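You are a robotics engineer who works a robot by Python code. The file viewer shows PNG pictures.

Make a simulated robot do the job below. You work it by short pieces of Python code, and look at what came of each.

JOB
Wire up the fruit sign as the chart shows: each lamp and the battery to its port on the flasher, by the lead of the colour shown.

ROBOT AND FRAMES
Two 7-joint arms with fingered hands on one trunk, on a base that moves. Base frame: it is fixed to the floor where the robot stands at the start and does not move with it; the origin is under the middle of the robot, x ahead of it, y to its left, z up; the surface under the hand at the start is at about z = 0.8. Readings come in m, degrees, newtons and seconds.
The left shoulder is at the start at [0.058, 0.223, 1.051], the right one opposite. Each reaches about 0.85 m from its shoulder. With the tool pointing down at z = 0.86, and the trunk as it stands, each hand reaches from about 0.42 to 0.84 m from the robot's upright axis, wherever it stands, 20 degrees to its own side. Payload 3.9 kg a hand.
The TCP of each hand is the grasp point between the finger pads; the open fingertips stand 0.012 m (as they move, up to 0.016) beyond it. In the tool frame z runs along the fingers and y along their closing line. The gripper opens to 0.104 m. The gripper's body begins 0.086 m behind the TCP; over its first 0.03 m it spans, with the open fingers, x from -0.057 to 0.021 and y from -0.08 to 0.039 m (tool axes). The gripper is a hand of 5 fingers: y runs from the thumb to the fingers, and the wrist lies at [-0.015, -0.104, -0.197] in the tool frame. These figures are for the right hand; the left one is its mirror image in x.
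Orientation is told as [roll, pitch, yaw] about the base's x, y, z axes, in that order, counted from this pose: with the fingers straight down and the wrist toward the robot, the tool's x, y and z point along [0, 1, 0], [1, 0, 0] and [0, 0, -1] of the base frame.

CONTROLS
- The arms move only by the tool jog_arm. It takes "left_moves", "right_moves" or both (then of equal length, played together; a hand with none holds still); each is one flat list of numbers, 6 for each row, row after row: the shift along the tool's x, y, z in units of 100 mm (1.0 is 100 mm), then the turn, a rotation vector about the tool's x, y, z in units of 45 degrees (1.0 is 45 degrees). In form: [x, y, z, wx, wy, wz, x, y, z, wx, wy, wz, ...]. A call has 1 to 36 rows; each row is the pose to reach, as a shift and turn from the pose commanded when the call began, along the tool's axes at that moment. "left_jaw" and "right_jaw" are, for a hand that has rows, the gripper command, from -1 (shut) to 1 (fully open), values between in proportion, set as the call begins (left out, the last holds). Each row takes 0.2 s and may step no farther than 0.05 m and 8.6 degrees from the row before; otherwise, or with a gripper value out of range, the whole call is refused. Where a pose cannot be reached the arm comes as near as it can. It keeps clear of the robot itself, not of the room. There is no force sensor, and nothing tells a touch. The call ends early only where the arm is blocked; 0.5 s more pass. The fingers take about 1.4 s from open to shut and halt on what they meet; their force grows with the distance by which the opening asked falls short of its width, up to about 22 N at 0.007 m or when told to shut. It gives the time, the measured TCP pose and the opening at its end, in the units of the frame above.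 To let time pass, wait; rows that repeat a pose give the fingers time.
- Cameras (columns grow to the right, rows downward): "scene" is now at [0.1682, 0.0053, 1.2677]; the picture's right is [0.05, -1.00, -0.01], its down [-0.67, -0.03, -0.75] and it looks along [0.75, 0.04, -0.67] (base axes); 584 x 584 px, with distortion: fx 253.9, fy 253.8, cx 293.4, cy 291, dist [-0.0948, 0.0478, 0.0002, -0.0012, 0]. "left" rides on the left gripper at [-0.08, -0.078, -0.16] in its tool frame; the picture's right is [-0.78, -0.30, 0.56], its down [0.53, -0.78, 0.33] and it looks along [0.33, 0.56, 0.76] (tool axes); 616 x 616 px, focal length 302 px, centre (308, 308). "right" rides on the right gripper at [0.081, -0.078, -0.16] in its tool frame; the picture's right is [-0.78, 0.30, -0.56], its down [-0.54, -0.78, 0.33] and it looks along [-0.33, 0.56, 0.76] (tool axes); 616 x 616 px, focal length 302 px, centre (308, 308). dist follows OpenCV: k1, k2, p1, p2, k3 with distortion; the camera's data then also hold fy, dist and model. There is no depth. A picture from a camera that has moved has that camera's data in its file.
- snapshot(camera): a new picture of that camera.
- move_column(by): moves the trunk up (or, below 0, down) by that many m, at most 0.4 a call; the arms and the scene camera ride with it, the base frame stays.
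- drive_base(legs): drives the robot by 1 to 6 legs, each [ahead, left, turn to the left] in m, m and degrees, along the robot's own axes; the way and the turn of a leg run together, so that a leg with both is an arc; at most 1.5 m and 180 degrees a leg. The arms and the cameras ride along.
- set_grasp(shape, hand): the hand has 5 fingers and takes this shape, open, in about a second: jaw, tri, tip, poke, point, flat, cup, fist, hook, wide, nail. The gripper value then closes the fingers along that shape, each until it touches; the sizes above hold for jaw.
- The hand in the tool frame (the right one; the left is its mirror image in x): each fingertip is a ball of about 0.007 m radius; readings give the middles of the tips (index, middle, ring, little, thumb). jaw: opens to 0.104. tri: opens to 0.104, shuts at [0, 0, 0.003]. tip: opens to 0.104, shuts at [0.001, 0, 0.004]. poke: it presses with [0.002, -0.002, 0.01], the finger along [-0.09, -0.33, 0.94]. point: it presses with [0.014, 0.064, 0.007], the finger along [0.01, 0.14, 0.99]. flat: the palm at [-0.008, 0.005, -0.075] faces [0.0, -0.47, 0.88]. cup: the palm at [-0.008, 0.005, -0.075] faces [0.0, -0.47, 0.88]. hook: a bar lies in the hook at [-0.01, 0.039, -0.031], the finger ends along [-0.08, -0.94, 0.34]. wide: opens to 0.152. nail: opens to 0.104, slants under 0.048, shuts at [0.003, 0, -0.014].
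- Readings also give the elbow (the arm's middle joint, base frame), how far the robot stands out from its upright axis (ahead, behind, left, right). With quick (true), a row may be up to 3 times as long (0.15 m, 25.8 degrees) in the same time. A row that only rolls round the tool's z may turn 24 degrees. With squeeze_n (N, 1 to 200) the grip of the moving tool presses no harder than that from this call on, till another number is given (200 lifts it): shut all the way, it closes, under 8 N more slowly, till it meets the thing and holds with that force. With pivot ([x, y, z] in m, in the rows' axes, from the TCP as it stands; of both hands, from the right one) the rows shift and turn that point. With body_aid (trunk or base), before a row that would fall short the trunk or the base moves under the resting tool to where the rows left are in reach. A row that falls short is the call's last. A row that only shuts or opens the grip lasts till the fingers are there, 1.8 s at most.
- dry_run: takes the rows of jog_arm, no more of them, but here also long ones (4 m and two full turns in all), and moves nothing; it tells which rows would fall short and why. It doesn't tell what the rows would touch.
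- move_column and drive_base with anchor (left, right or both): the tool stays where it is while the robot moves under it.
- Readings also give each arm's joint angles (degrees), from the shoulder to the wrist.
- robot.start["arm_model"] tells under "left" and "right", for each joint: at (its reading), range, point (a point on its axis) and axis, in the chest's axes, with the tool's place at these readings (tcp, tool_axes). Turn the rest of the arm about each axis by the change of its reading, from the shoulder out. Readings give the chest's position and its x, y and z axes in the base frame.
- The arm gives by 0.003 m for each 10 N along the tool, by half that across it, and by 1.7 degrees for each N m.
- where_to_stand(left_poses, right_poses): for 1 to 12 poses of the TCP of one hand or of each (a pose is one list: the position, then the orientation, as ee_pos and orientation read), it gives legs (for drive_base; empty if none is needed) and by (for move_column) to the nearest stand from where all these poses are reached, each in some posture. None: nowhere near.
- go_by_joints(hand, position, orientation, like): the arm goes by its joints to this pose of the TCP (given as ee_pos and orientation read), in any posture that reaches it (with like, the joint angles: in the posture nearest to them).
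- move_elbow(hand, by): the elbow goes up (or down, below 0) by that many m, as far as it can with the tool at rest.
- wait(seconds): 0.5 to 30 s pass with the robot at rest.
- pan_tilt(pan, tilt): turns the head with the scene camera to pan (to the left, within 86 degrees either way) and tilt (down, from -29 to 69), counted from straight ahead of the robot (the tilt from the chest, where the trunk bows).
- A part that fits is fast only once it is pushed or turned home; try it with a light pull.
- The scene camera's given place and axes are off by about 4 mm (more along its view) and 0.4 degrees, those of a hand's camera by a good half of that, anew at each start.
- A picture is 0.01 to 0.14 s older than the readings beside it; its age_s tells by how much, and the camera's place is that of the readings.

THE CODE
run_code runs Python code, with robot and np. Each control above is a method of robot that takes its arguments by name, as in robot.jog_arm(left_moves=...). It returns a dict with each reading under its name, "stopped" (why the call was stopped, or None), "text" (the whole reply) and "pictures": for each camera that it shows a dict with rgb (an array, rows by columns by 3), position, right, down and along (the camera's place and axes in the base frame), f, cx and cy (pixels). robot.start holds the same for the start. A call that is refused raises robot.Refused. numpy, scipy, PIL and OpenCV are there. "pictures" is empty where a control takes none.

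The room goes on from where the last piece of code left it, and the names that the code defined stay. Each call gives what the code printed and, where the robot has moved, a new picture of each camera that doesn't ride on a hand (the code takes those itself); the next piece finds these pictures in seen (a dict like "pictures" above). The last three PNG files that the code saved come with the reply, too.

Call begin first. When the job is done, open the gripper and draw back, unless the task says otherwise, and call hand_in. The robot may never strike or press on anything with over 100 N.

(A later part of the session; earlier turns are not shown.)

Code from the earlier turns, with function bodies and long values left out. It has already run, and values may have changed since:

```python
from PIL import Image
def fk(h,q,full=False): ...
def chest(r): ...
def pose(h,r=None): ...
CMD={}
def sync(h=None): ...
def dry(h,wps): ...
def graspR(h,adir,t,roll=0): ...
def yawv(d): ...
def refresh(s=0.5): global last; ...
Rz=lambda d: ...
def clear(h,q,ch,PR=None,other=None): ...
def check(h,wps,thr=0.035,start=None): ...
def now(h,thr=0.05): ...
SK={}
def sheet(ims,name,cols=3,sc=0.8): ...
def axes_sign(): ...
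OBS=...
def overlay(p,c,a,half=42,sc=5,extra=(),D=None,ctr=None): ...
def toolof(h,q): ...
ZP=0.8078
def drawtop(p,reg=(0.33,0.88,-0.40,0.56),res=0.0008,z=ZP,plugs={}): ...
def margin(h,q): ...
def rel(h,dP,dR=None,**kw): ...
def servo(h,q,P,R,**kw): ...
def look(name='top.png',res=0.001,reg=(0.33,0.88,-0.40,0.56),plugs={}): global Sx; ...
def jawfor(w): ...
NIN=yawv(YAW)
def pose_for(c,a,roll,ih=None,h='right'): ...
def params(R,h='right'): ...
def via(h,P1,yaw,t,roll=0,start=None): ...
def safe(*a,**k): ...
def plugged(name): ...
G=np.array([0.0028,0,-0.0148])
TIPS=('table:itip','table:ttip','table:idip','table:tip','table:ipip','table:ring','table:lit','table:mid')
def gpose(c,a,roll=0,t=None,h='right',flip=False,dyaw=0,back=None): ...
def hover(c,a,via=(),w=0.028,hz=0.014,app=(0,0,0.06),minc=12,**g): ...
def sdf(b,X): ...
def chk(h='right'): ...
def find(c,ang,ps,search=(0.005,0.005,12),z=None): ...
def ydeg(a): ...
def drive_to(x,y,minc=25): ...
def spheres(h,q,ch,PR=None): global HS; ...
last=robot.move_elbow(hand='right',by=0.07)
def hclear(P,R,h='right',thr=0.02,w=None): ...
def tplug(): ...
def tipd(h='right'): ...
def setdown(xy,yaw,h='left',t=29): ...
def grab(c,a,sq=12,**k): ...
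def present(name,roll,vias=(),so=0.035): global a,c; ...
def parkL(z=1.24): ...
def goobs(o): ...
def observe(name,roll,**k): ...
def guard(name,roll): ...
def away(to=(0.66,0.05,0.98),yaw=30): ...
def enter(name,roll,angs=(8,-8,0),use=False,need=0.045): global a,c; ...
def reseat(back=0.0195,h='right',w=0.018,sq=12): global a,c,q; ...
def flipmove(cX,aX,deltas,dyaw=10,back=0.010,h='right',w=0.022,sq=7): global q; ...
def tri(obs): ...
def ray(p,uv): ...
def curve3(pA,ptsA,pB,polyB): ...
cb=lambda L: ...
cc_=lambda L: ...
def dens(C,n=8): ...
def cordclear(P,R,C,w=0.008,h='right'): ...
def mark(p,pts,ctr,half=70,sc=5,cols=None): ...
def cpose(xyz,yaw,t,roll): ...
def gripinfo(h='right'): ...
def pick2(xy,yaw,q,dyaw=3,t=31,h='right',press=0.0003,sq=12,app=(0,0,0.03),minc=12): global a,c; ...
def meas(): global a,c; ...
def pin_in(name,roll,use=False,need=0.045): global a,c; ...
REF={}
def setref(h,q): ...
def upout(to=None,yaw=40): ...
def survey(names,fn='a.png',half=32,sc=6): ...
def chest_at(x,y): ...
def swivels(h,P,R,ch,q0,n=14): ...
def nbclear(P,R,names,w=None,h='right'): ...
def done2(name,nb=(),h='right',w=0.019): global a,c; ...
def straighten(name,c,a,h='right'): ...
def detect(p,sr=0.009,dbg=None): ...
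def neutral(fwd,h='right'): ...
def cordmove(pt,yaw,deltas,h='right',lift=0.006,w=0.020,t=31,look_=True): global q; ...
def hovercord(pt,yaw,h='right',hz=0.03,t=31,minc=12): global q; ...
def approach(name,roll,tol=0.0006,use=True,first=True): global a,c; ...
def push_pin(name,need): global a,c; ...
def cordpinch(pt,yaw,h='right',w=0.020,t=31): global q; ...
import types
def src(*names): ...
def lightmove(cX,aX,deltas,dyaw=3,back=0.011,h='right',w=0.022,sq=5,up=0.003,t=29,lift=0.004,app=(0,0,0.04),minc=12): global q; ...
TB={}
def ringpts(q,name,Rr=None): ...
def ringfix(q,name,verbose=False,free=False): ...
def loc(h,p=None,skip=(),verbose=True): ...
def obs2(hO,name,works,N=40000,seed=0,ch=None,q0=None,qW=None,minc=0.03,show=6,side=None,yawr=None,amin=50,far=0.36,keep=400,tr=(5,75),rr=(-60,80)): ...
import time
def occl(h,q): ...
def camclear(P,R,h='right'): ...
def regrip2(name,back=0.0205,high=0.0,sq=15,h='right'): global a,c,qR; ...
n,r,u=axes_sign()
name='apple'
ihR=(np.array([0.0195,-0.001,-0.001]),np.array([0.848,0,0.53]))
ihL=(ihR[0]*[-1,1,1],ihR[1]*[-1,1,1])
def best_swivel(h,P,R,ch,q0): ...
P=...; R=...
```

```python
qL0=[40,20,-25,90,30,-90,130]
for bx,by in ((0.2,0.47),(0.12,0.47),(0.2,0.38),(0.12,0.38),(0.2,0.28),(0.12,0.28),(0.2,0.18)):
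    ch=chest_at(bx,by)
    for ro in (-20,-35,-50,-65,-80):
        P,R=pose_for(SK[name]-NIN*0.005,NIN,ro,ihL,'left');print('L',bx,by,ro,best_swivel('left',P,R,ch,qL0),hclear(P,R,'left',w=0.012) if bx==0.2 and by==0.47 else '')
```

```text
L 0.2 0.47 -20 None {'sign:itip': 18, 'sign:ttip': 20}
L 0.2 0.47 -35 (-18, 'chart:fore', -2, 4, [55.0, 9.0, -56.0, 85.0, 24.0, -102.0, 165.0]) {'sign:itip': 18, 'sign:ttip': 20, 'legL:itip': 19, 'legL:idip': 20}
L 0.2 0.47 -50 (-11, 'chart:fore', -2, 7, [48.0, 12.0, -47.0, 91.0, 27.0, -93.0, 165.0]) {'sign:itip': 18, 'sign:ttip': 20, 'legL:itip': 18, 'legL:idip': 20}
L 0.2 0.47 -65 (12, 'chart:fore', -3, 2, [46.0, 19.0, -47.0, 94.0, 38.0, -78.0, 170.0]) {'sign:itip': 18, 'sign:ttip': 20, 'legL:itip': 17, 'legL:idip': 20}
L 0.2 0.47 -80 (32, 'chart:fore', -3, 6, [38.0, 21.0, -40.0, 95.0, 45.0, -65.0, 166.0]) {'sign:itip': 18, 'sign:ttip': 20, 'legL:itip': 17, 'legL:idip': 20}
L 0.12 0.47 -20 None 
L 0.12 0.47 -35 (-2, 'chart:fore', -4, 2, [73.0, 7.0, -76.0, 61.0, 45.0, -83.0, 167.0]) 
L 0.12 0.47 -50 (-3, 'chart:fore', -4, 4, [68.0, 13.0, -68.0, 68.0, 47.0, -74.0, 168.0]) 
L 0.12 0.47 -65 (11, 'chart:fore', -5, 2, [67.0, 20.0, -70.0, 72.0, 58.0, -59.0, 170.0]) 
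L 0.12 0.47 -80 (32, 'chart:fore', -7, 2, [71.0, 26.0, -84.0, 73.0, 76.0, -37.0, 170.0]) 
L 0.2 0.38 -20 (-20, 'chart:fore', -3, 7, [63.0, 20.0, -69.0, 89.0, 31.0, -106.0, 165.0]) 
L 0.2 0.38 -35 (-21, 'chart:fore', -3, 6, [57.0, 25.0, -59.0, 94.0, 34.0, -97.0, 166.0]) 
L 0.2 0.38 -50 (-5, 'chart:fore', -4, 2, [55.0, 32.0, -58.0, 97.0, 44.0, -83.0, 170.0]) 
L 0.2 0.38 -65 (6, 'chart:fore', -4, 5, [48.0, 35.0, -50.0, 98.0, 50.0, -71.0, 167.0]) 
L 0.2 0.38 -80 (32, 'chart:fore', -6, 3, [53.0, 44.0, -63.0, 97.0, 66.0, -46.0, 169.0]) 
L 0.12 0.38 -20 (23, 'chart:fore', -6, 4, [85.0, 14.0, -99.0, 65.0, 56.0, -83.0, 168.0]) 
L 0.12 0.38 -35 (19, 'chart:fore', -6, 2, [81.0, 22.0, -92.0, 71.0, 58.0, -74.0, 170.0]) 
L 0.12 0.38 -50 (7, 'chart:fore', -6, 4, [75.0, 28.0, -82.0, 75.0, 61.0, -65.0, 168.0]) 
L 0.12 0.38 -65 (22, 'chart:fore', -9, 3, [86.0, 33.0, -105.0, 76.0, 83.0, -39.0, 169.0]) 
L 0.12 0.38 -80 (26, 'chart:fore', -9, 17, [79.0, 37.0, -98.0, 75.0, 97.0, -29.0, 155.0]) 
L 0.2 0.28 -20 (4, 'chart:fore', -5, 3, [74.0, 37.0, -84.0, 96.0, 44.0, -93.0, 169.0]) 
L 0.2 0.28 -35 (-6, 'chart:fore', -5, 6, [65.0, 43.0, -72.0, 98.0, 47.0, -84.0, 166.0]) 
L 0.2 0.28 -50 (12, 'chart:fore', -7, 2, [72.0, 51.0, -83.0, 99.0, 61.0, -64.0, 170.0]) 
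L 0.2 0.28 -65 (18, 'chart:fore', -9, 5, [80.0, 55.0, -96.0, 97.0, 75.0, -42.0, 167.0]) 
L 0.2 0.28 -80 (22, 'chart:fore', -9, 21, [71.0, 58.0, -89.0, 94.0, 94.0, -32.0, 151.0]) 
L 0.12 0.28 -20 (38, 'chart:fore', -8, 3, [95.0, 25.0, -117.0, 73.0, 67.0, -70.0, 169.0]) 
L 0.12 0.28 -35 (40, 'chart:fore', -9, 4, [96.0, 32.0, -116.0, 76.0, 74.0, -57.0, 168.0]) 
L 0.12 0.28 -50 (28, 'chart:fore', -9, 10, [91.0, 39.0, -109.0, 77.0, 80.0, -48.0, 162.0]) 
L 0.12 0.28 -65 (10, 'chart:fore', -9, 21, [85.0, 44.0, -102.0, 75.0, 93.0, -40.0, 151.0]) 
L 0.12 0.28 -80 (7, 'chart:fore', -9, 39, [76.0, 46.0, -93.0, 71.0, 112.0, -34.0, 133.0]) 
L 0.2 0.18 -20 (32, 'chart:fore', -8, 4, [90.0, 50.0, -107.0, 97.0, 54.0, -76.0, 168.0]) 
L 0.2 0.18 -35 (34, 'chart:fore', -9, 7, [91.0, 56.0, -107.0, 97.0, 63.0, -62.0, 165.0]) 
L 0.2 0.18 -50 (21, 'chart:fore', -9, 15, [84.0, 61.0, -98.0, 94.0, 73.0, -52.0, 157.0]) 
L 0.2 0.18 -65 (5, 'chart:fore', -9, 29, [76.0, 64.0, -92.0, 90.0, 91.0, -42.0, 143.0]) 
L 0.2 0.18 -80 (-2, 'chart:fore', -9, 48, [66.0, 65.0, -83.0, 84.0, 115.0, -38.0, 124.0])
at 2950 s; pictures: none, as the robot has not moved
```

```python
def chest_h(x,y,hd=0):
    c_,C=chest(last);b=last['robot x, y, heading'];Q=Rz(hd-b[2]);return np.array([x,y,0])+Q@(c_-[b[0],b[1],0]),Q@C
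def swiv2(h,P,R,ch,q0,mg0=9,n=14):
    o=[]
    for k,qq in swivels(h,P,R,ch,np.array(q0,float),n=n):
        mg=margin(h,qq)
        if mg<mg0: continue
        X,r_,n_=spheres(h,qq,ch,(P,R));d=min((sdf(OBS[kk],X[12:])-r_[12:]).min() for kk in('chart','strut','strut2'))
        o.append((round(d*1e3),k,round(mg),np.round(qq).astype(int).tolist()))
    return sorted(o,reverse=True)
t0=time.time();res=[]
for hd in (0,-20):
  for bx,by in ((0.2,0.47),(0.1,0.47),(0.1,0.36),(0.05,0.3),(0.12,0.25),(0.12,0.15),(0.2,0.15),(0.2,0.05),(0.12,0.05)):
    ch=chest_h(bx,by,hd);row=[]
    for ro in (-10,-25,-40,-55,-75,-90):
        P,R=pose_for(SK[name]-NIN*0.002,NIN,ro,ihL,'left');o=swiv2('left',P,R,ch,[75,35,-85,85,60,-65,160],n=9)
        row.append('%d:%s'%(ro,(o[0][0],o[0][2],sum(x[0]>15 for x in o)) if o else '-'))
        if o: res.append((o[0][0],hd,bx,by,ro,o[0]))
    print(hd,bx,by,row)
print(time.time()-t0)
for x in sorted(res,reverse=True)[:12]: print(x)
```

```text
0 0.2 0.47 ['-10:-', '-25:-', '-40:-', '-55:-', '-75:-', '-90:(50, 10, 2)']
0 0.1 0.47 ['-10:-', '-25:-', '-40:-', '-55:-', '-75:(33, 10, 2)', '-90:(43, 18, 10)']
0 0.1 0.36 ['-10:-', '-25:(15, 10, 0)', '-40:(9, 10, 0)', '-55:(43, 10, 1)', '-75:(25, 12, 5)', '-90:(27, 30, 10)']
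0 0.05 0.3 ['-10:-', '-25:-', '-40:(35, 9, 5)', '-55:(27, 12, 4)', '-75:(-2, 17, 0)', '-90:(-3, 21, 0)']
0 0.12 0.25 ['-10:(23, 9, 1)', '-25:(24, 11, 1)', '-40:(43, 9, 4)', '-55:(41, 9, 5)', '-75:(14, 18, 0)', '-90:(10, 20, 0)']
0 0.12 0.15 ['-10:(32, 11, 3)', '-25:(41, 15, 4)', '-40:(43, 12, 5)', '-55:(33, 11, 4)', '-75:(-2, 17, 0)', '-90:(-19, 14, 0)']
0 0.2 0.15 ['-10:(18, 10, 1)', '-25:(27, 11, 2)', '-40:(49, 9, 5)', '-55:(34, 17, 4)', '-75:(15, 10, 0)', '-90:(1, 11, 0)']
0 0.2 0.05 ['-10:(33, 12, 3)', '-25:(40, 15, 5)', '-40:(40, 12, 5)', '-55:(31, 11, 4)', '-75:(1, 12, 0)', '-90:(-33, 12, 0)']
0 0.12 0.05 ['-10:(25, 19, 2)', '-25:(35, 15, 4)', '-40:(36, 12, 5)', '-55:(24, 15, 3)', '-75:(-12, 17, 0)', '-90:-']
-20 0.2 0.47 ['-10:-', '-25:-', '-40:-', '-55:(0, 13, 0)', '-75:(21, 13, 1)', '-90:(49, 13, 2)']
-20 0.1 0.47 ['-10:-', '-25:(-26, 9, 0)', '-40:(-18, 10, 0)', '-55:(-10, 10, 0)', '-75:(20, 9, 1)', '-90:(48, 11, 4)']
-20 0.1 0.36 ['-10:(-29, 10, 0)', '-25:(-31, 13, 0)', '-40:(-22, 11, 0)', '-55:(-13, 11, 0)', '-75:(17, 11, 1)', '-90:(42, 29, 14)']
-20 0.05 0.3 ['-10:(17, 9, 1)', '-25:(19, 9, 1)', '-40:(22, 9, 1)', '-55:(36, 13, 4)', '-75:(21, 9, 3)', '-90:(18, 40, 8)']
-20 0.12 0.25 ['-10:(-8, 12, 0)', '-25:(-8, 12, 0)', '-40:(4, 10, 0)', '-55:(23, 9, 2)', '-75:(21, 16, 3)', '-90:(21, 22, 10)']
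-20 0.12 0.15 ['-10:(20, 11, 1)', '-25:(36, 10, 5)', '-40:(36, 16, 7)', '-55:(26, 15, 6)', '-75:(6, 11, 0)', '-90:(-5, 11, 0)']
-20 0.2 0.15 ['-10:(8, 10, 0)', '-25:(19, 9, 1)', '-40:(37, 9, 10)', '-55:(49, 25, 18)', '-75:(25, 10, 4)', '-90:-']
-20 0.2 0.05 ['-10:(27, 12, 13)', '-25:(48, 12, 12)', '-40:(53, 21, 17)', '-55:(49, 16, 12)', '-75:(10, 9, 0)', '-90:-']
-20 0.12 0.05 ['-10:(27, 14, 4)', '-25:(30, 17, 8)', '-40:(30, 10, 10)', '-55:(21, 16, 5)', '-75:(0, 10, 0)', '-90:(-37, 14, 0)']
11.45140266418457
(53, -20, 0.2, 0.05, -40, (53, 9, 21, [-28, 126, -33, 98, 126, -7, 125]))
(50, 0, 0.2, 0.47, -90, (50, 2, 10, [36, 21, -38, 92, 53, -56, 162]))
(49, 0, 0.2, 0.15, -40, (49, -5, 9, [110, 52, -136, 93, 78, -42, 163]))
(49, -20, 0.2, 0.47, -90, (49, 2, 13, [11, 23, -3, 110, 45, -67, 159]))
(49, -20, 0.2, 0.15, -55, (49, 9, 25, [-27, 122, -25, 104, 135, -6, 122]))
(49, -20, 0.2, 0.05, -55, (49, 5, 16, [-9, 111, -39, 91, 148, -20, 95]))
(48, -20, 0.2, 0.05, -25, (48, 6, 12, [1, 102, -31, 103, 61, -49, 160]))
(48, -20, 0.1, 0.47, -90, (48, 3, 11, [32, 38, -27, 87, 62, -50, 161]))
(43, 0, 0.12, 0.25, -40, (43, -4, 9, [100, 33, -125, 74, 84, -47, 163]))
(43, 0, 0.12, 0.15, -40, (43, -5, 12, [104, 40, -135, 70, 97, -39, 146]))
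(43, 0, 0.1, 0.47, -90, (43, -1, 18, [65, 23, -74, 63, 89, -34, 151]))
(43, 0, 0.1, 0.36, -55, (43, -6, 10, [103, 19, -137, 68, 109, -30, 161]))
at 2950 s; pictures: none, as the robot has not moved
```

```python
for bx,by in ((0.17,0.11),(0.15,0.03)):
  ch=chest_h(bx,by,-0.6)
  for xy in ((0.50,0.2),(0.50,0.12),(0.49,0.04)):
    row=[]
    for yw in (20,-10,-40,-70,-100):
        P,R=gpose(np.array([*xy,ZP]),yawv(yw),t=31,h='left',dyaw=-3);o=swiv2('left',P,R,ch,[40,40,-40,100,40,-70,100],n=7)
        row.append('%d:%s'%(yw,(o[0][0],o[0][2],sum(x[0]>25 for x in o)) if o else '-'))
    print(bx,by,xy,row)
P,R=gpose(np.array([0.548,0.285,ZP]),yawv(119),t=29,dyaw=0,back=0.03)
safe('right',via('right',[0.56,0.05,0.95],80,31,10)+[(P+[0,-0.02,0.06],R)],jaw=jawfor(0.028),step=0.025);refresh(.5);q=loc('right')
Image.fromarray(drawtop(q,(0.48,0.74,0.06,0.38),res=0.0003,z=0.805)).save('a.png')
```

```text
0.17 0.11 (0.5, 0.2) ['20:-', '-10:-', '-40:(49, 13, 9)', '-70:(24, 12, 0)', '-100:(-21, 13, 0)']
0.17 0.11 (0.5, 0.12) ['20:-', '-10:-', '-40:(117, 12, 4)', '-70:(101, 9, 10)', '-100:(23, 14, 0)']
0.17 0.11 (0.49, 0.04) ['20:-', '-10:-', '-40:-', '-70:(119, 9, 5)', '-100:(74, 13, 7)']
0.15 0.03 (0.5, 0.2) ['20:-', '-10:(78, 11, 2)', '-40:(49, 11, 12)', '-70:(24, 16, 0)', '-100:(-21, 25, 0)']
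0.15 0.03 (0.5, 0.12) ['20:-', '-10:-', '-40:(128, 11, 10)', '-70:(101, 10, 14)', '-100:(23, 11, 0)']
0.15 0.03 (0.49, 0.04) ['20:-', '-10:-', '-40:(139, 11, 4)', '-70:(157, 14, 12)', '-100:(99, 14, 13)']
right at [0.5601 0.2443 0.8559] err mm [-0.2  1.4  2.4] deg 0.2 open 0.0271 q [45.8, 15.9, -71.0, 99.7, 38.7, -54.1, 54.8]
  loc right 1 of 1 [-0.9 -0.4 -0.4] [ 0.03 -0.02 -0.02]
at 2956 s; pictures: scene, a.png
```

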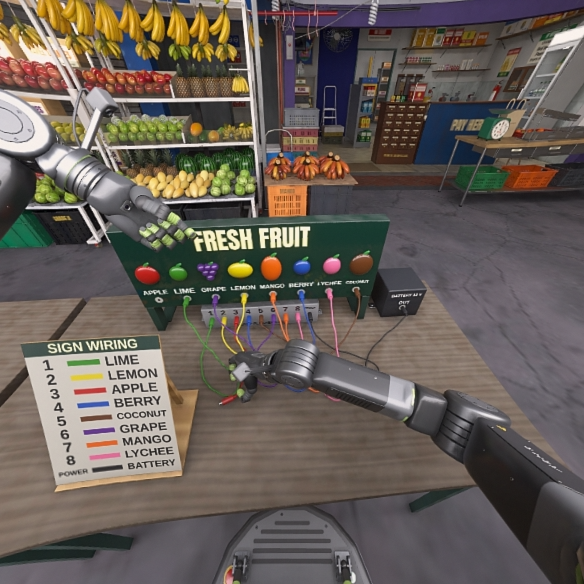

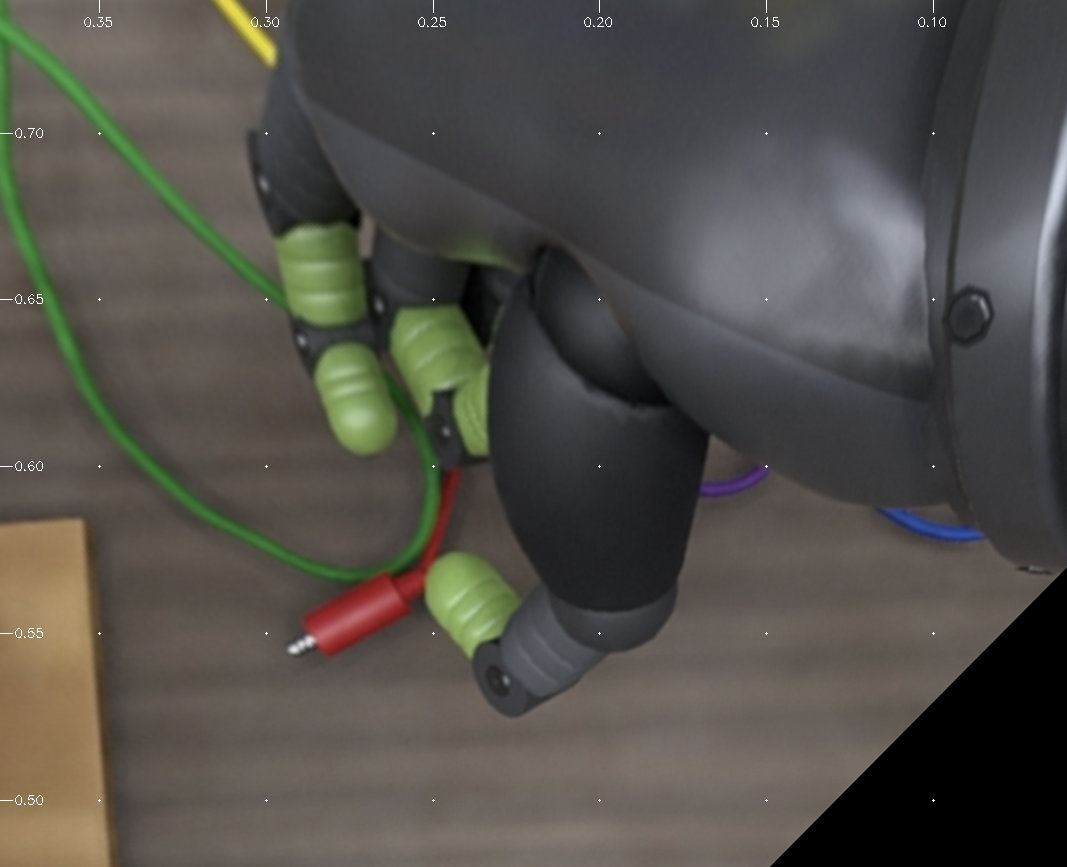

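```python
ch=chest(last)
for xy in ((0.46,0.14),(0.48,0.06),(0.48,-0.02),(0.53,-0.08)):
    rowL=[];rowR=[]
    for yw in (-170,-155,-140,-125,-110,-20,-30):
        P,R=gpose(np.array([*xy,ZP]),yawv(yw),t=31,h='left',dyaw=-3);o=swiv2('left',P,R,ch,[40,60,-40,100,90,-50,0 if yw<-90 else 130],mg0=4,n=7)
        rowL.append('%d:%s'%(yw,(o[0][0],o[0][2],sum(x[0]>25 for x in o)) if o else '-'))
    P0,R0=pose('right')
    for yw in (185,200,215,230,30,10):
        P,R=gpose(np.array([*xy,ZP]),yawv(yw),t=29,dyaw=0,back=0.011);w=via('right',P,yw,29,0)
        cl,e,qq=check('right',w,0.03);rowR.append('%d:%s'%(yw,(e,int(margin('right',qq)),{k:v for k,v in cl.items() if not k.startswith('table')},dry('right',w)[:5])))
    print(xy,'L',rowL);print('    R',rowR)
```

```text
(0.46, 0.14) L ['-170:(-28, 8, 0)', '-155:(-25, 7, 0)', '-140:(-24, 11, 0)', '-125:(-21, 7, 0)', '-110:(8, 5, 0)', '-20:-', '-30:(115, 7, 3)']
    R ["185:(np.float64(0.0), 16, {}, 'every')", "200:(np.float64(0.0), 9, {}, 'every')", "215:(np.float64(0.0), 1, {}, 'every')", "230:(np.float64(0.0), -6, {}, 'every')", "30:(np.float64(0.0002), -25, {}, 'right')", "10:(np.float64(0.0003), -28, {}, 'right')"]
(0.48, 0.06) L ['-170:(-16, 7, 0)', '-155:(-4, 7, 0)', '-140:(15, 6, 0)', '-125:(32, 8, 1)', '-110:(64, 6, 6)', '-20:-', '-30:-']
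    R ["185:(np.float64(0.0646), 23, {'in_p7:wrist': 17, 'in_p8:wrist': 6, 'in_p9:wrist': 10}, 'every')", "200:(np.float64(0.0648), 16, {'in_p7:wrist': 12, 'in_p8:wrist': 3, 'in_p9:wrist': 8}, 'every')", "215:(np.float64(0.0621), 10, {'in_p7:wrist': 8, 'in_p8:wrist': -1, 'in_p9:wrist': 4, 'in_berry:wrist': 24}, 'every')", "230:(np.float64(0.079), -2, {'flasher:wrist': 29, 'in_p6:wrist': 28, 'in_p7:wrist': 4, 'in_p8:wrist': -6, 'in_p9:wrist': 0, 'in_berry:wrist': 11}, 'every')", "30:(np.float64(0.2948), -28, {'in_p8:wrist': 19, 'in_p9:wrist': 22}, 'right')", "10:(np.float64(0.3031), -28, {'in_p7:wrist': 28, 'in_p8:wrist': 18, 'in_p9:wrist': 21}, 'right')"]
(0.48, -0.02) L ['-170:-', '-155:(3, 5, 0)', '-140:(18, 7, 0)', '-125:(42, 7, 2)', '-110:(73, 5, 4)', '-20:-', '-30:-']
    R ["185:(np.float64(0.3093), 28, {'flasher:wrist': 6, 'in_p5:wrist': 21, 'in_p6:wrist': 14, 'in_p7:wrist': 8, 'in_p8:wrist': 4, 'in_p9:wrist': 4}, 'right')", "200:(np.float64(0.3145), -9, {'flasher:wrist': 4, 'in_p5:wrist': 20, 'in_p6:wrist': 11, 'in_p7:wrist': 2, 'in_p8:wrist': -3, 'in_p9:wrist': -7}, 'right')", "215:(np.float64(0.3196), 13, {'flasher:wrist': 2, 'in_p4:wrist': 28, 'in_p5:wrist': 17, 'in_p6:wrist': 5, 'in_p7:wrist': -4, 'in_p8:wrist': -15, 'in_p9:wrist': -14, 'in_lychee:wrist': 27}, 'right')", "230:(np.float64(0.323), 9, {'flasher:wrist': -1, 'in_p4:wrist': 26, 'in_p5:wrist': 13, 'in_p6:wrist': 0, 'in_p7:wrist': -15, 'in_p8:wrist': -22, 'in_p9:wrist': -13, 'in_berry:wrist': 22}, 'right')", "30:(np.float64(0.3123), -28, {'flasher:wrist': 11, 'in_p5:wrist': 27, 'in_p6:wrist': 27, 'in_p7:wrist': 30}, 'right')", "10:(np.float64(0.3108), -28, {'flasher:wrist': 11, 'in_p5:wrist': 27, 'in_p6:wrist': 28}, 'right')"]
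(0.53, -0.08) L ['-170:-', '-155:-', '-140:-', '-125:(-2, 5, 0)', '-110:(5, 5, 0)', '-20:-', '-30:-']
    R ["185:(np.float64(0.9476), 34, {'chart:wrist': -46, 'strut:wrist': -53, 'cbase:wrist': -63}, 'right')", "200:(np.float64(0.9509), 28, {'chart:wrist': -44, 'strut:wrist': -50, 'cbase:wrist': -63}, 'right')", "215:(np.float64(1.0027), 11, {'chart:wrist': -49, 'strut:wrist': -49, 'cbase:wrist': -63}, 'right')", "230:(np.float64(0.946), 0, {'chart:wrist': -45, 'strut:wrist': -44, 'cbase:wrist': -63}, 'right')", "30:(np.float64(1.0076), 0, {'chart:wrist': 16, 'strut:wrist': -17, 'cbase:wrist': -31}, 'right')", "10:(np.float64(0.9542), 0, {'strut:wrist': 2, 'cbase:wrist': -17}, 'right')"]
at 2956 s; pictures: scene
```

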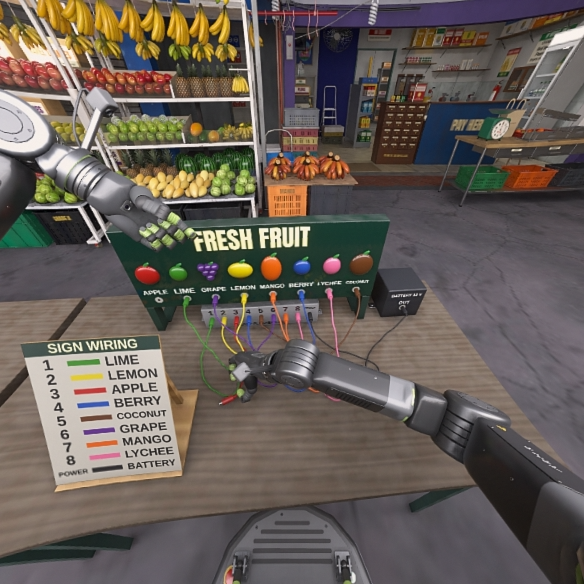

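```python
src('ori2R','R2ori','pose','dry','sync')
R0=np.array([[0,1,0],[1,0,0],[0,0,-1]],float)
import dis
def gl(code):
    s={i.argval for i in dis.get_instructions(code) if i.opname=='LOAD_GLOBAL'}
    for k in code.co_consts:
        if isinstance(k,types.CodeType): s|=gl(k)
    return s
used={}
for k,v in list(globals().items()):
    if isinstance(v,types.FunctionType) and v.__globals__ is globals():
        for g in gl(v.__code__):
            if g in globals() and not callable(globals()[g]) and not isinstance(globals()[g],types.ModuleType): used.setdefault(g,[]).append(k)
print({k:v[:3] for k,v in used.items()})
sync();print(params(pose('right')[1]),pose('right')[0],params(pose('left')[1],'left'))
```

```text
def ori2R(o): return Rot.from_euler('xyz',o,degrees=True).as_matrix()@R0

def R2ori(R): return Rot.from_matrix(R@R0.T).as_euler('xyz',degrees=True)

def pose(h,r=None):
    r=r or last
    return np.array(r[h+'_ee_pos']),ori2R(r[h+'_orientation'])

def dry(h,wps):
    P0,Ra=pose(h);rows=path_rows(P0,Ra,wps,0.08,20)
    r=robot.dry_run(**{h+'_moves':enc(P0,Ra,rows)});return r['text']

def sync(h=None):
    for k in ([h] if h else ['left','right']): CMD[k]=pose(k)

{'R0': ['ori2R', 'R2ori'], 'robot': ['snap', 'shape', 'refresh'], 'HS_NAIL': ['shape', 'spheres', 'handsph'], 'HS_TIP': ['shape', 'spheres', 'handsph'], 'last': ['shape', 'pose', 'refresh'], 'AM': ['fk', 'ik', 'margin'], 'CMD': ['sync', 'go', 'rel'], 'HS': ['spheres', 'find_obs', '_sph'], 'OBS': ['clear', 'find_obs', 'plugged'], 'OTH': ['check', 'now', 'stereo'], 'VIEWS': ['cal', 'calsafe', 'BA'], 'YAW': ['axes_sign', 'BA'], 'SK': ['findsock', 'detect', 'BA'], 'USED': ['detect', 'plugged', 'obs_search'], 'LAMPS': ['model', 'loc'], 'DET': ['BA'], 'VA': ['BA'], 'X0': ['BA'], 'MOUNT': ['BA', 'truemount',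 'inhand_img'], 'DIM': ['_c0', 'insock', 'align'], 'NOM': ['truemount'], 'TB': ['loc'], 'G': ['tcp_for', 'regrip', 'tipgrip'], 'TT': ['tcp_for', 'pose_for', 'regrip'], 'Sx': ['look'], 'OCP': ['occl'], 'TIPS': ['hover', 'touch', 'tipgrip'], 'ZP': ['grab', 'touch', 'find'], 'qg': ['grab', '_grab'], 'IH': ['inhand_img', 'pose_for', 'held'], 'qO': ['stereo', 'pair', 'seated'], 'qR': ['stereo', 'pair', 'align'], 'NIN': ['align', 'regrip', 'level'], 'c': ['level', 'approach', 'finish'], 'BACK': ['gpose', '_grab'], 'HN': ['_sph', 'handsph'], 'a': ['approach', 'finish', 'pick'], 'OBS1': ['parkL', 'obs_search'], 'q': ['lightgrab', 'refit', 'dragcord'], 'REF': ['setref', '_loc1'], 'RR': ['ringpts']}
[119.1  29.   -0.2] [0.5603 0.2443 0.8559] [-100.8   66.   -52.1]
at 2956 s; pictures: none, as the robot has not moved
```

```python
for xy in ((0.47,0.10),(0.48,0.04),(0.50,-0.01)):
    rowR=[]
    for yw in (200,215,230,65,50,35):
        P,R=gpose(np.array([*xy,ZP]),yawv(yw),t=29,dyaw=0,back=0.011);w=via('right',P,yw,29,0)
        cl,e,qq=check('right',w,0.03);rowR.append('%d:%s'%(yw,(float(e),qq.astype(int).tolist(),{k:v for k,v in cl.items() if not k.startswith('table')},dry('right',w)[:5])))
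    print(xy);print('\n'.join(rowR))
```

```text
(0.47, 0.1)
200:(0.0, [55, 18, -80, 76, 104, -80, -52], {}, 'every')
215:(0.0, [57, 12, -83, 69, 104, -89, -63], {}, 'every')
230:(0.0, [59, 5, -86, 64, 102, -97, -73], {}, 'every')
65:(0.0, [7, 27, -66, 126, -23, -80, 104], {}, 'every')
50:(0.0, [5, 19, -67, 122, -33, -92, 113], {}, 'every')
35:(0.0, [4, 11, -67, 117, -40, -103, 120], {}, 'every')
(0.48, 0.04)
200:(0.0, [55, 26, -79, 78, 105, -83, -57], {}, 'every')
215:(0.0, [57, 20, -82, 72, 104, -91, -67], {}, 'every')
230:(0.0, [59, 14, -85, 69, 102, -98, -76], {}, 'every')
65:(0.0, [5, 37, -60, 129, -18, -74, 105], {}, 'every')
50:(0.0, [3, 29, -61, 127, -27, -87, 113], {}, 'every')
35:(0.0, [2, 21, -62, 124, -35, -99, 120], {}, 'every')
(0.5, -0.01)
200:(0.0, [55, 30, -77, 74, 107, -87, -63], {}, 'every')
215:(0.0, [58, 24, -81, 70, 105, -95, -73], {}, 'every')
230:(0.0, [60, 19, -84, 67, 102, -101, -82], {}, 'every')
65:(0.0, [4, 46, -54, 129, -11, -66, 105], {}, 'every')
50:(0.0, [3, 37, -55, 129, -21, -81, 113], {}, 'every')
35:(0.0, [2, 29, -55, 126, -28, -94, 120], {}, 'every')
at 2956 s; pictures: scene
```

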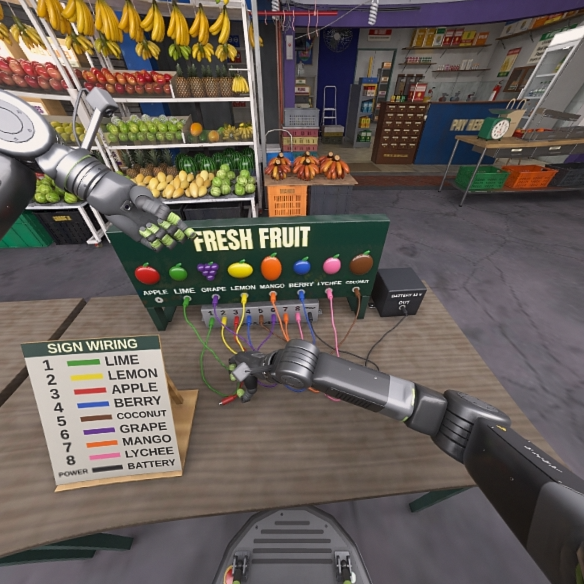

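```python
def lgrab(cX,aX,dyaw=3,back=0.011,h='right',w=0.022,sq=5,up=0.003,t=29,app=(0,0,0.04),minc=12,flip=False):
    global q
    g=dict(t=t,dyaw=dyaw,back=back,h=h,flip=flip)
    hover(cX,aX,hz=0.02,w=w,app=app,minc=minc,**g)
    q=loc(h,verbose=False);cX,aX=find(cX,ydeg(aX),[q]);P,R=gpose(cX,aX,**g)
    servo(h,q,P+[0,0,0.009],R,step=0.005,quiet=True,jaw=jawfor(0.019))
    q=loc(h,verbose=False);servo(h,q,P+[0,0,up],R,step=0.003,quiet=True)
    q=loc(h,verbose=False);ims=[overlay(q,cX,aX,60,5)];print('err',np.round((toolof(h,q)[0]-P)*1e3,1))
    rel(h,[0,0,0],jaw=-1,squeeze_n=sq,quiet=True);refresh(1.0);print(tipd(h))
    q=loc(h,verbose=False);ims.append(overlay(q,cX,aX,60,5));sheet(ims,'p.png',2,0.6);chk(h);return ims
c,a=find((0.548,0.285),119,[q])
ims=lgrab(c,a,dyaw=0,back=0.010,up=0.0045,t=27)
rel('right',[0,0,0.006],quiet=True);rel('right',[-0.02,0,0],Rz(10),step=0.008,quiet=True);refresh(.5)
q=loc('right',verbose=False);ims.append(mark(q,[],toolof('right',q)[0],60,5));sheet(ims,'p.png',3,0.7);print(tipd())
```

```text
found [0.5483 0.2842 0.8078] yaw 119.3 [(49, 46)]
  clearance {'table:itip': 18}
right at [0.5491 0.2798 0.8134] err mm [-2.   0.7  0.1] deg 0.2 open 0.0234 q [42.5, 9.2, -73.7, 91.9, 31.8, -51.9, 55.5]
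found [0.5485 0.2843 0.8078] yaw 118.5 [(32, 31)]
err [-0.9  0.7  4.6]
tips 23.4 splay 0.3 open 7.9
   tips 23.4 splay 0.3 open 7.9
tips 23.4 splay 0.3 open 7.4
at 2964 s; pictures: scene, p.png
```

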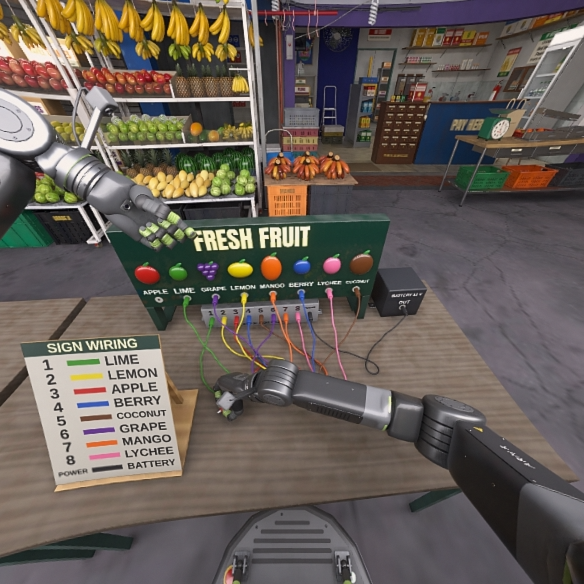

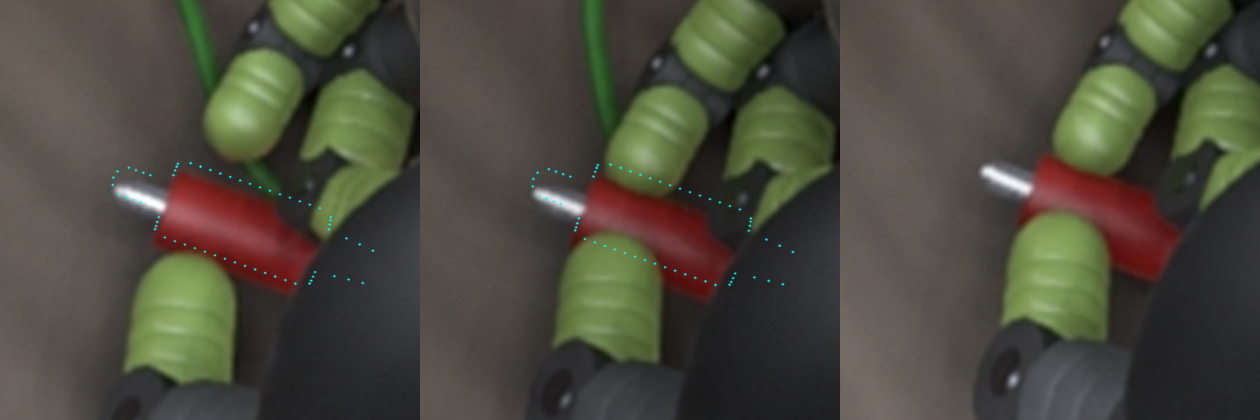

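```python
P,R=CMD['right'];gz=(P+R@G)[2];print(P+R@G)
for xy,yw in (((0.50,0.255),150),((0.475,0.21),175),((0.465,0.15),200),((0.47,0.09),222)):
    safe('right',[cpose([*xy,gz],yw,27,0)],fresh=False,step=0.010,astep=4,allow=TIPS,quiet=True);print(xy,tipd())
    if last['right_opening']<0.004: break
refresh(.5);q=loc('right',verbose=False);sheet([q['rgb']],'p.png',1,1.2);look(res=0.0006,reg=(0.40,0.86,-0.1,0.6))
```

```text
[0.532  0.2759 0.8168]
  clearance {'table:itip': 7, 'table:palm': 29}
(0.5, 0.255) tips 23.4 splay 0.3 open 7.3
  clearance {'table:itip': 7, 'table:palm': 28}
(0.475, 0.21) tips 23.4 splay 0.3 open 7.3
  clearance {'table:itip': 7, 'table:palm': 29}
(0.465, 0.15) tips 23.4 splay 0.3 open 7.3
  clearance {'table:itip': 7, 'table:palm': 29}
(0.47, 0.09) tips 23.4 splay 0.3 open 7.3
at 2971 s; pictures: scene, p.png, top.png
```

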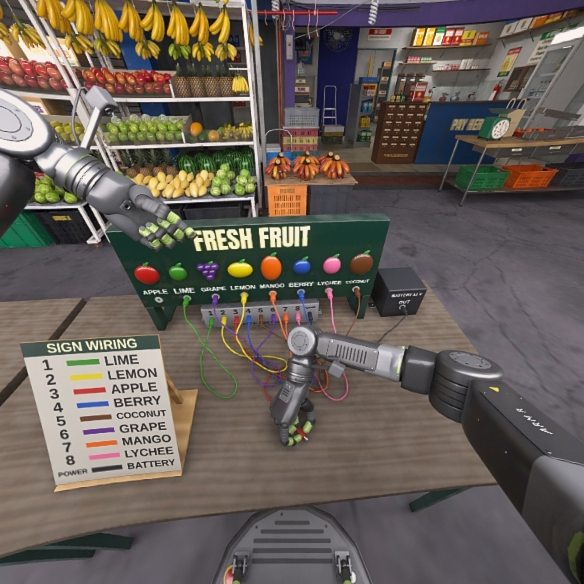

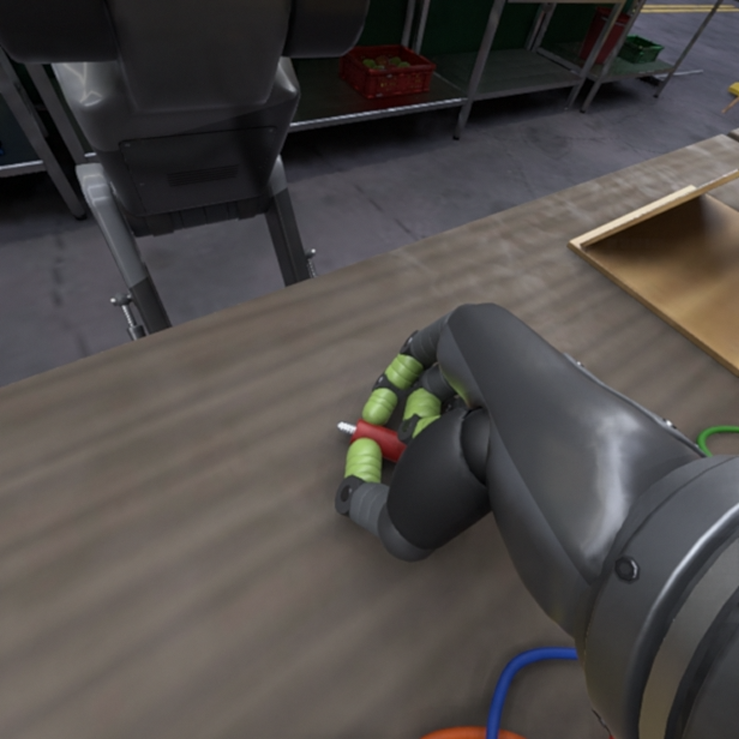

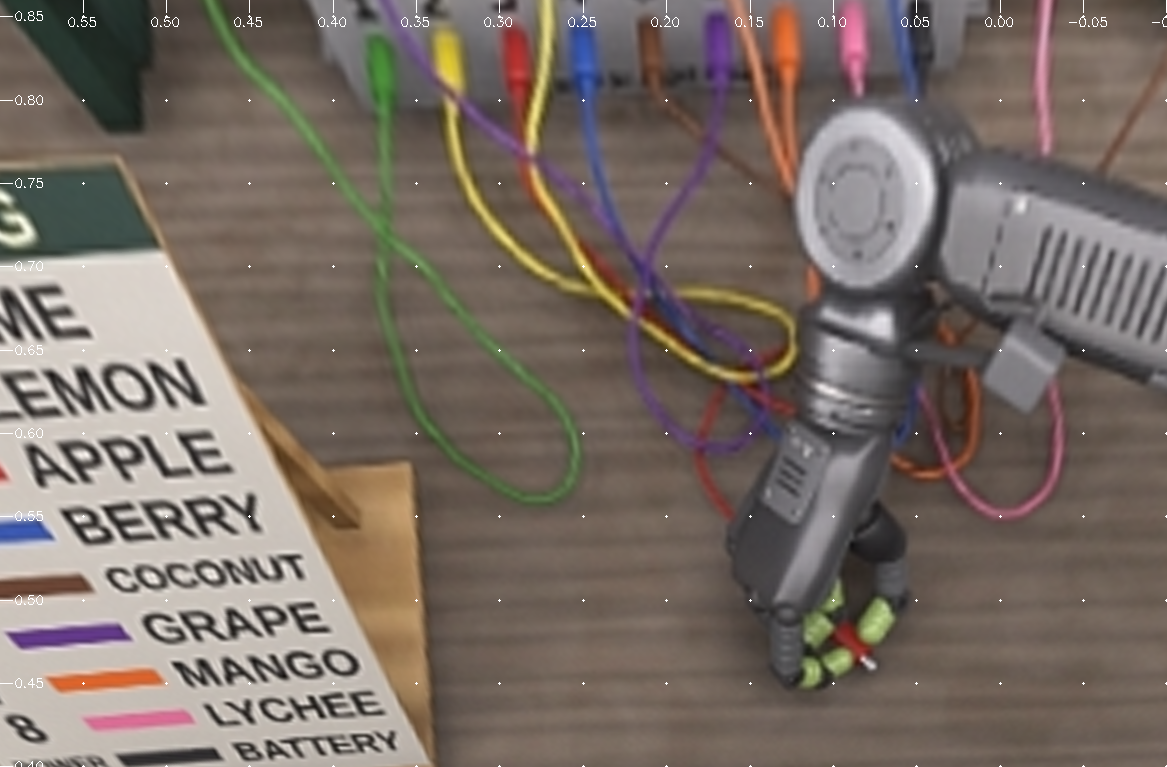

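```python
for xy,yw in (((0.45,0.03),226),((0.435,-0.02),230)):
    safe('right',[cpose([*xy,gz],yw,27,0)],fresh=False,step=0.010,astep=4,allow=TIPS,quiet=True);print(xy,tipd())
    if last['right_opening']<0.004: break
refresh(.5);look(res=0.0006,reg=(0.38,0.86,-0.15,0.5));print(last['right_joint angles'])
```

```text
clearance {'table:itip': 7, 'table:palm': 29}
(0.45, 0.03) tips 23.4 splay 0.3 open 7.3
  clearance {'table:itip': 7, 'table:palm': 29}
(0.435, -0.02) tips 23.4 splay 0.3 open 7.3
[58.4, 30.7, -88.1, 91.2, 103.4, -92.8, -72.1]
at 2976 s; pictures: scene, top.png
```

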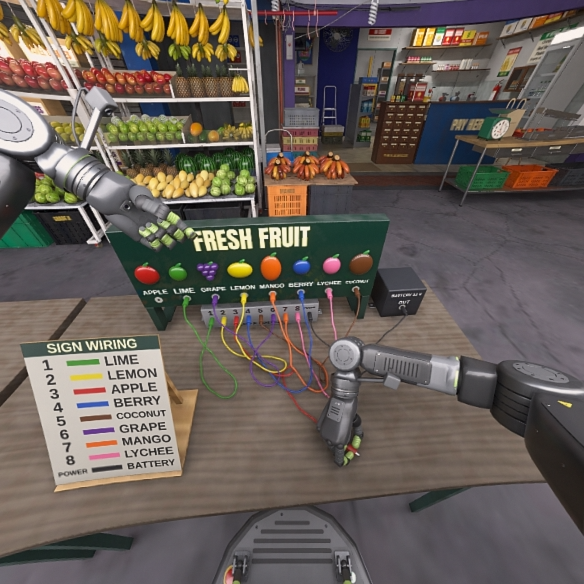

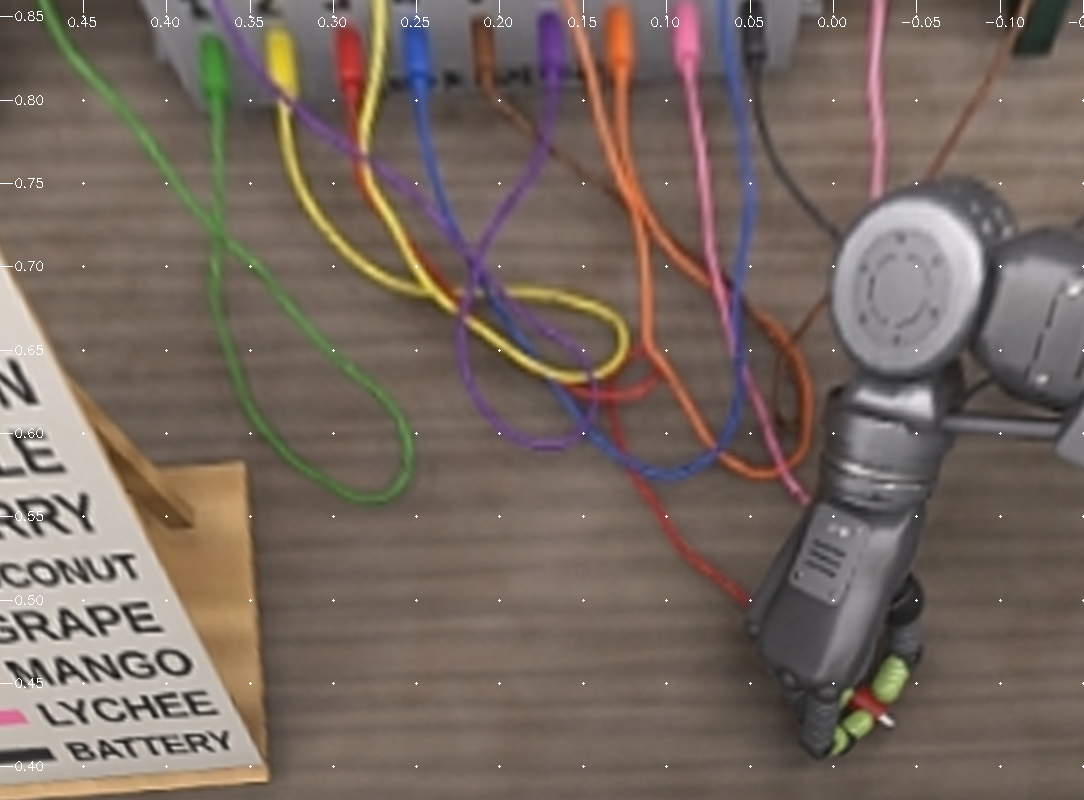

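```python
safe('right',[cpose([0.462,-0.01,gz],234,27,0)],fresh=False,step=0.010,astep=4,allow=TIPS,quiet=True)
rel('right',[0,0,-0.006],quiet=True);rel('right',[0,0,0],jaw=jawfor(0.026),quiet=True);refresh(.5);rel('right',[0,0,0.07],step=0.012,quiet=True)
safe('right',via('right',[0.455,-0.02,0.87],58,31,0),step=0.02);refresh(.5);q=loc('right')
Image.fromarray(drawtop(q,(0.40,0.68,-0.1,0.25),res=0.0004,z=0.805)).save('a.png')
```

```text
clearance {'table:itip': 7, 'table:palm': 29}
NOT MOVED right {} 0.0117 [  6.  48. -58. 144. -16. -83. 113.] right hand would fall short: row 11, 12 (row 11: joint 4 at its end (1 is at the shoulder); short by 0.002 m and 8.0 degrees; the last pose is in reach with the trunk moved by 0.05 m; with body_aid the robot looks for a place from which the rows are in reach)
Traceback (most recent call last):
  File "code409", line 3, in <module>
    safe('right',via('right',[0.455,-0.02,0.87],58,31,0),step=0.02);refresh(.5);q=loc('right')
    ~~~~^^^^^^^^^^^^^^^^^^^^^^^^^^^^^^^^^^^^^^^^^^^^^^^^^^^^^^^^^^^
  File "code62", line 5, in safe
    if not _safe(*a,**k): raise Halt('move not made or stopped')
                          ^^^^^^^^^^^^^^^^^^^^^^^^^^^^^^^^^^^^^^
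Halt: move not made or stopped
at 2981 s; pictures: scene
```

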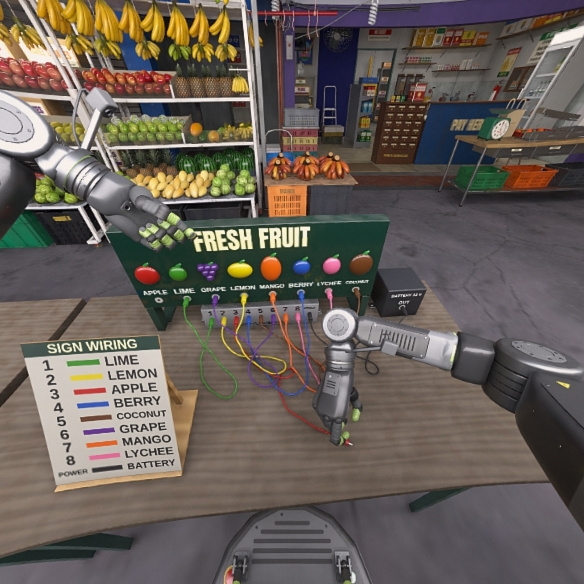

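```python
rel('right',[0.04,0,0.02],quiet=True)
drive_to(0.11,0.09);sync()
safe('right',via('right',[0.455,-0.025,0.865],58,31,0),step=0.02);refresh(.5);q=loc('right')
Image.fromarray(drawtop(q,(0.40,0.68,-0.1,0.25),res=0.0004,z=0.805)).save('a.png')
```

```text
base [0.1114, 0.0914, -0.9] None {} {}
right at [ 0.454  -0.0242  0.8651] err mm [-1.   0.8  0.1] deg 0.4 open 0.0264 q [20.0, 44.3, -62.2, 137.3, -6.6, -84.8, 113.5]
  loc right 0 of 0 [0. 0. 0.] [0. 0. 0.]
at 2992 s; pictures: scene, a.png
```

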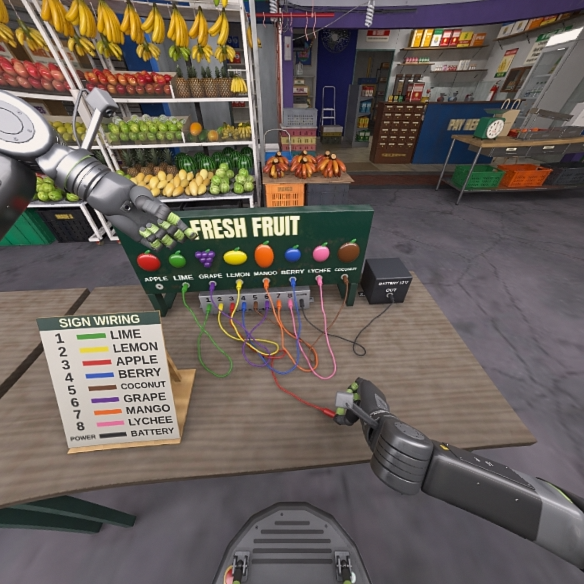

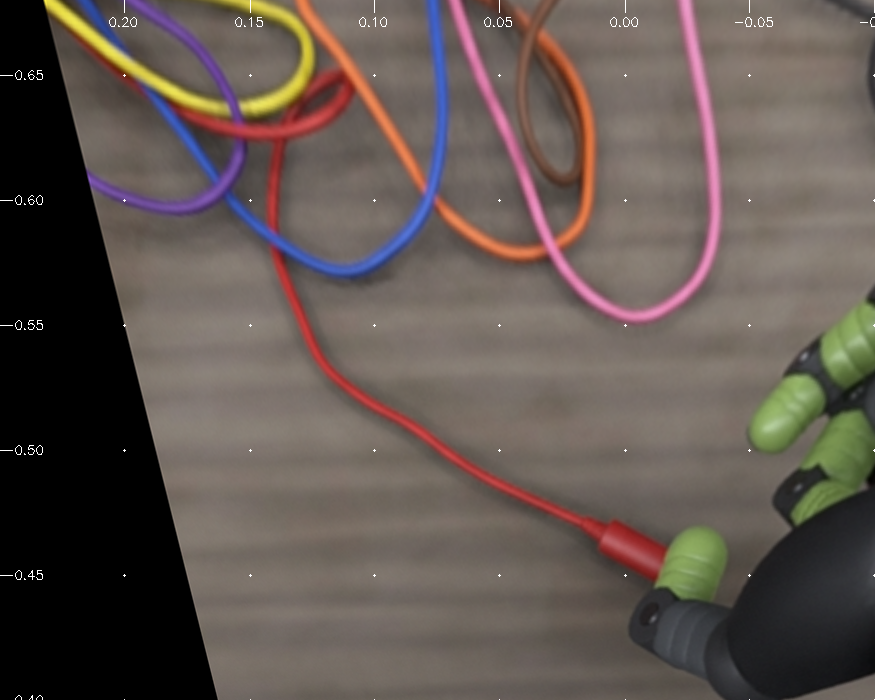

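```python
c,a=find((0.454,-0.016),243,[q])
ims=lgrab(c,a,dyaw=0,back=0.013,up=0.0035,t=27,flip=True)
rel('right',[0,0,0.005],quiet=True)
for d in ((0.012,0.004,22),(0.018,0.006,24)): rel('right',[d[0],d[1],0],Rz(d[2]),step=0.008,astep=4,quiet=True)
print(tipd());rel('right',[0,0,-0.005],quiet=True);rel('right',[0,0,0],jaw=jawfor(0.026),quiet=True);refresh(.5)
rel('right',[0,0,0.05],step=0.012,quiet=True);rel('right',[0.02,-0.03,0.03],step=0.012,quiet=True);refresh(.5);q=loc('right')
Image.fromarray(drawtop(q,(0.40,0.72,-0.1,0.3),res=0.0004,z=0.805)).save('a.png')
```

```text
found [ 0.4528 -0.0149  0.8078] yaw 241.2 [(38, 35)]
  clearance {'table:itip': 18}
right at [0.4638 0.0016 0.8126] err mm [ 2.7  1.4 -0.7] deg 0.2 open 0.0224 q [20.7, 38.4, -66.5, 127.1, -8.8, -81.1, 110.8]
found [ 0.4507 -0.0155  0.8078] yaw 241.4 [(41, 37)]
err [-0.2  0.3  3.4]
tips 23.9 splay 1.5 open 9.5
   tips 23.9 splay 1.5 open 9.5
tips 24.1 splay 1.4 open 8.5
  loc right 0 of 0 [0. 0. 0.] [0. 0. 0.]
at 3007 s; pictures: scene, p.png, a.png
```

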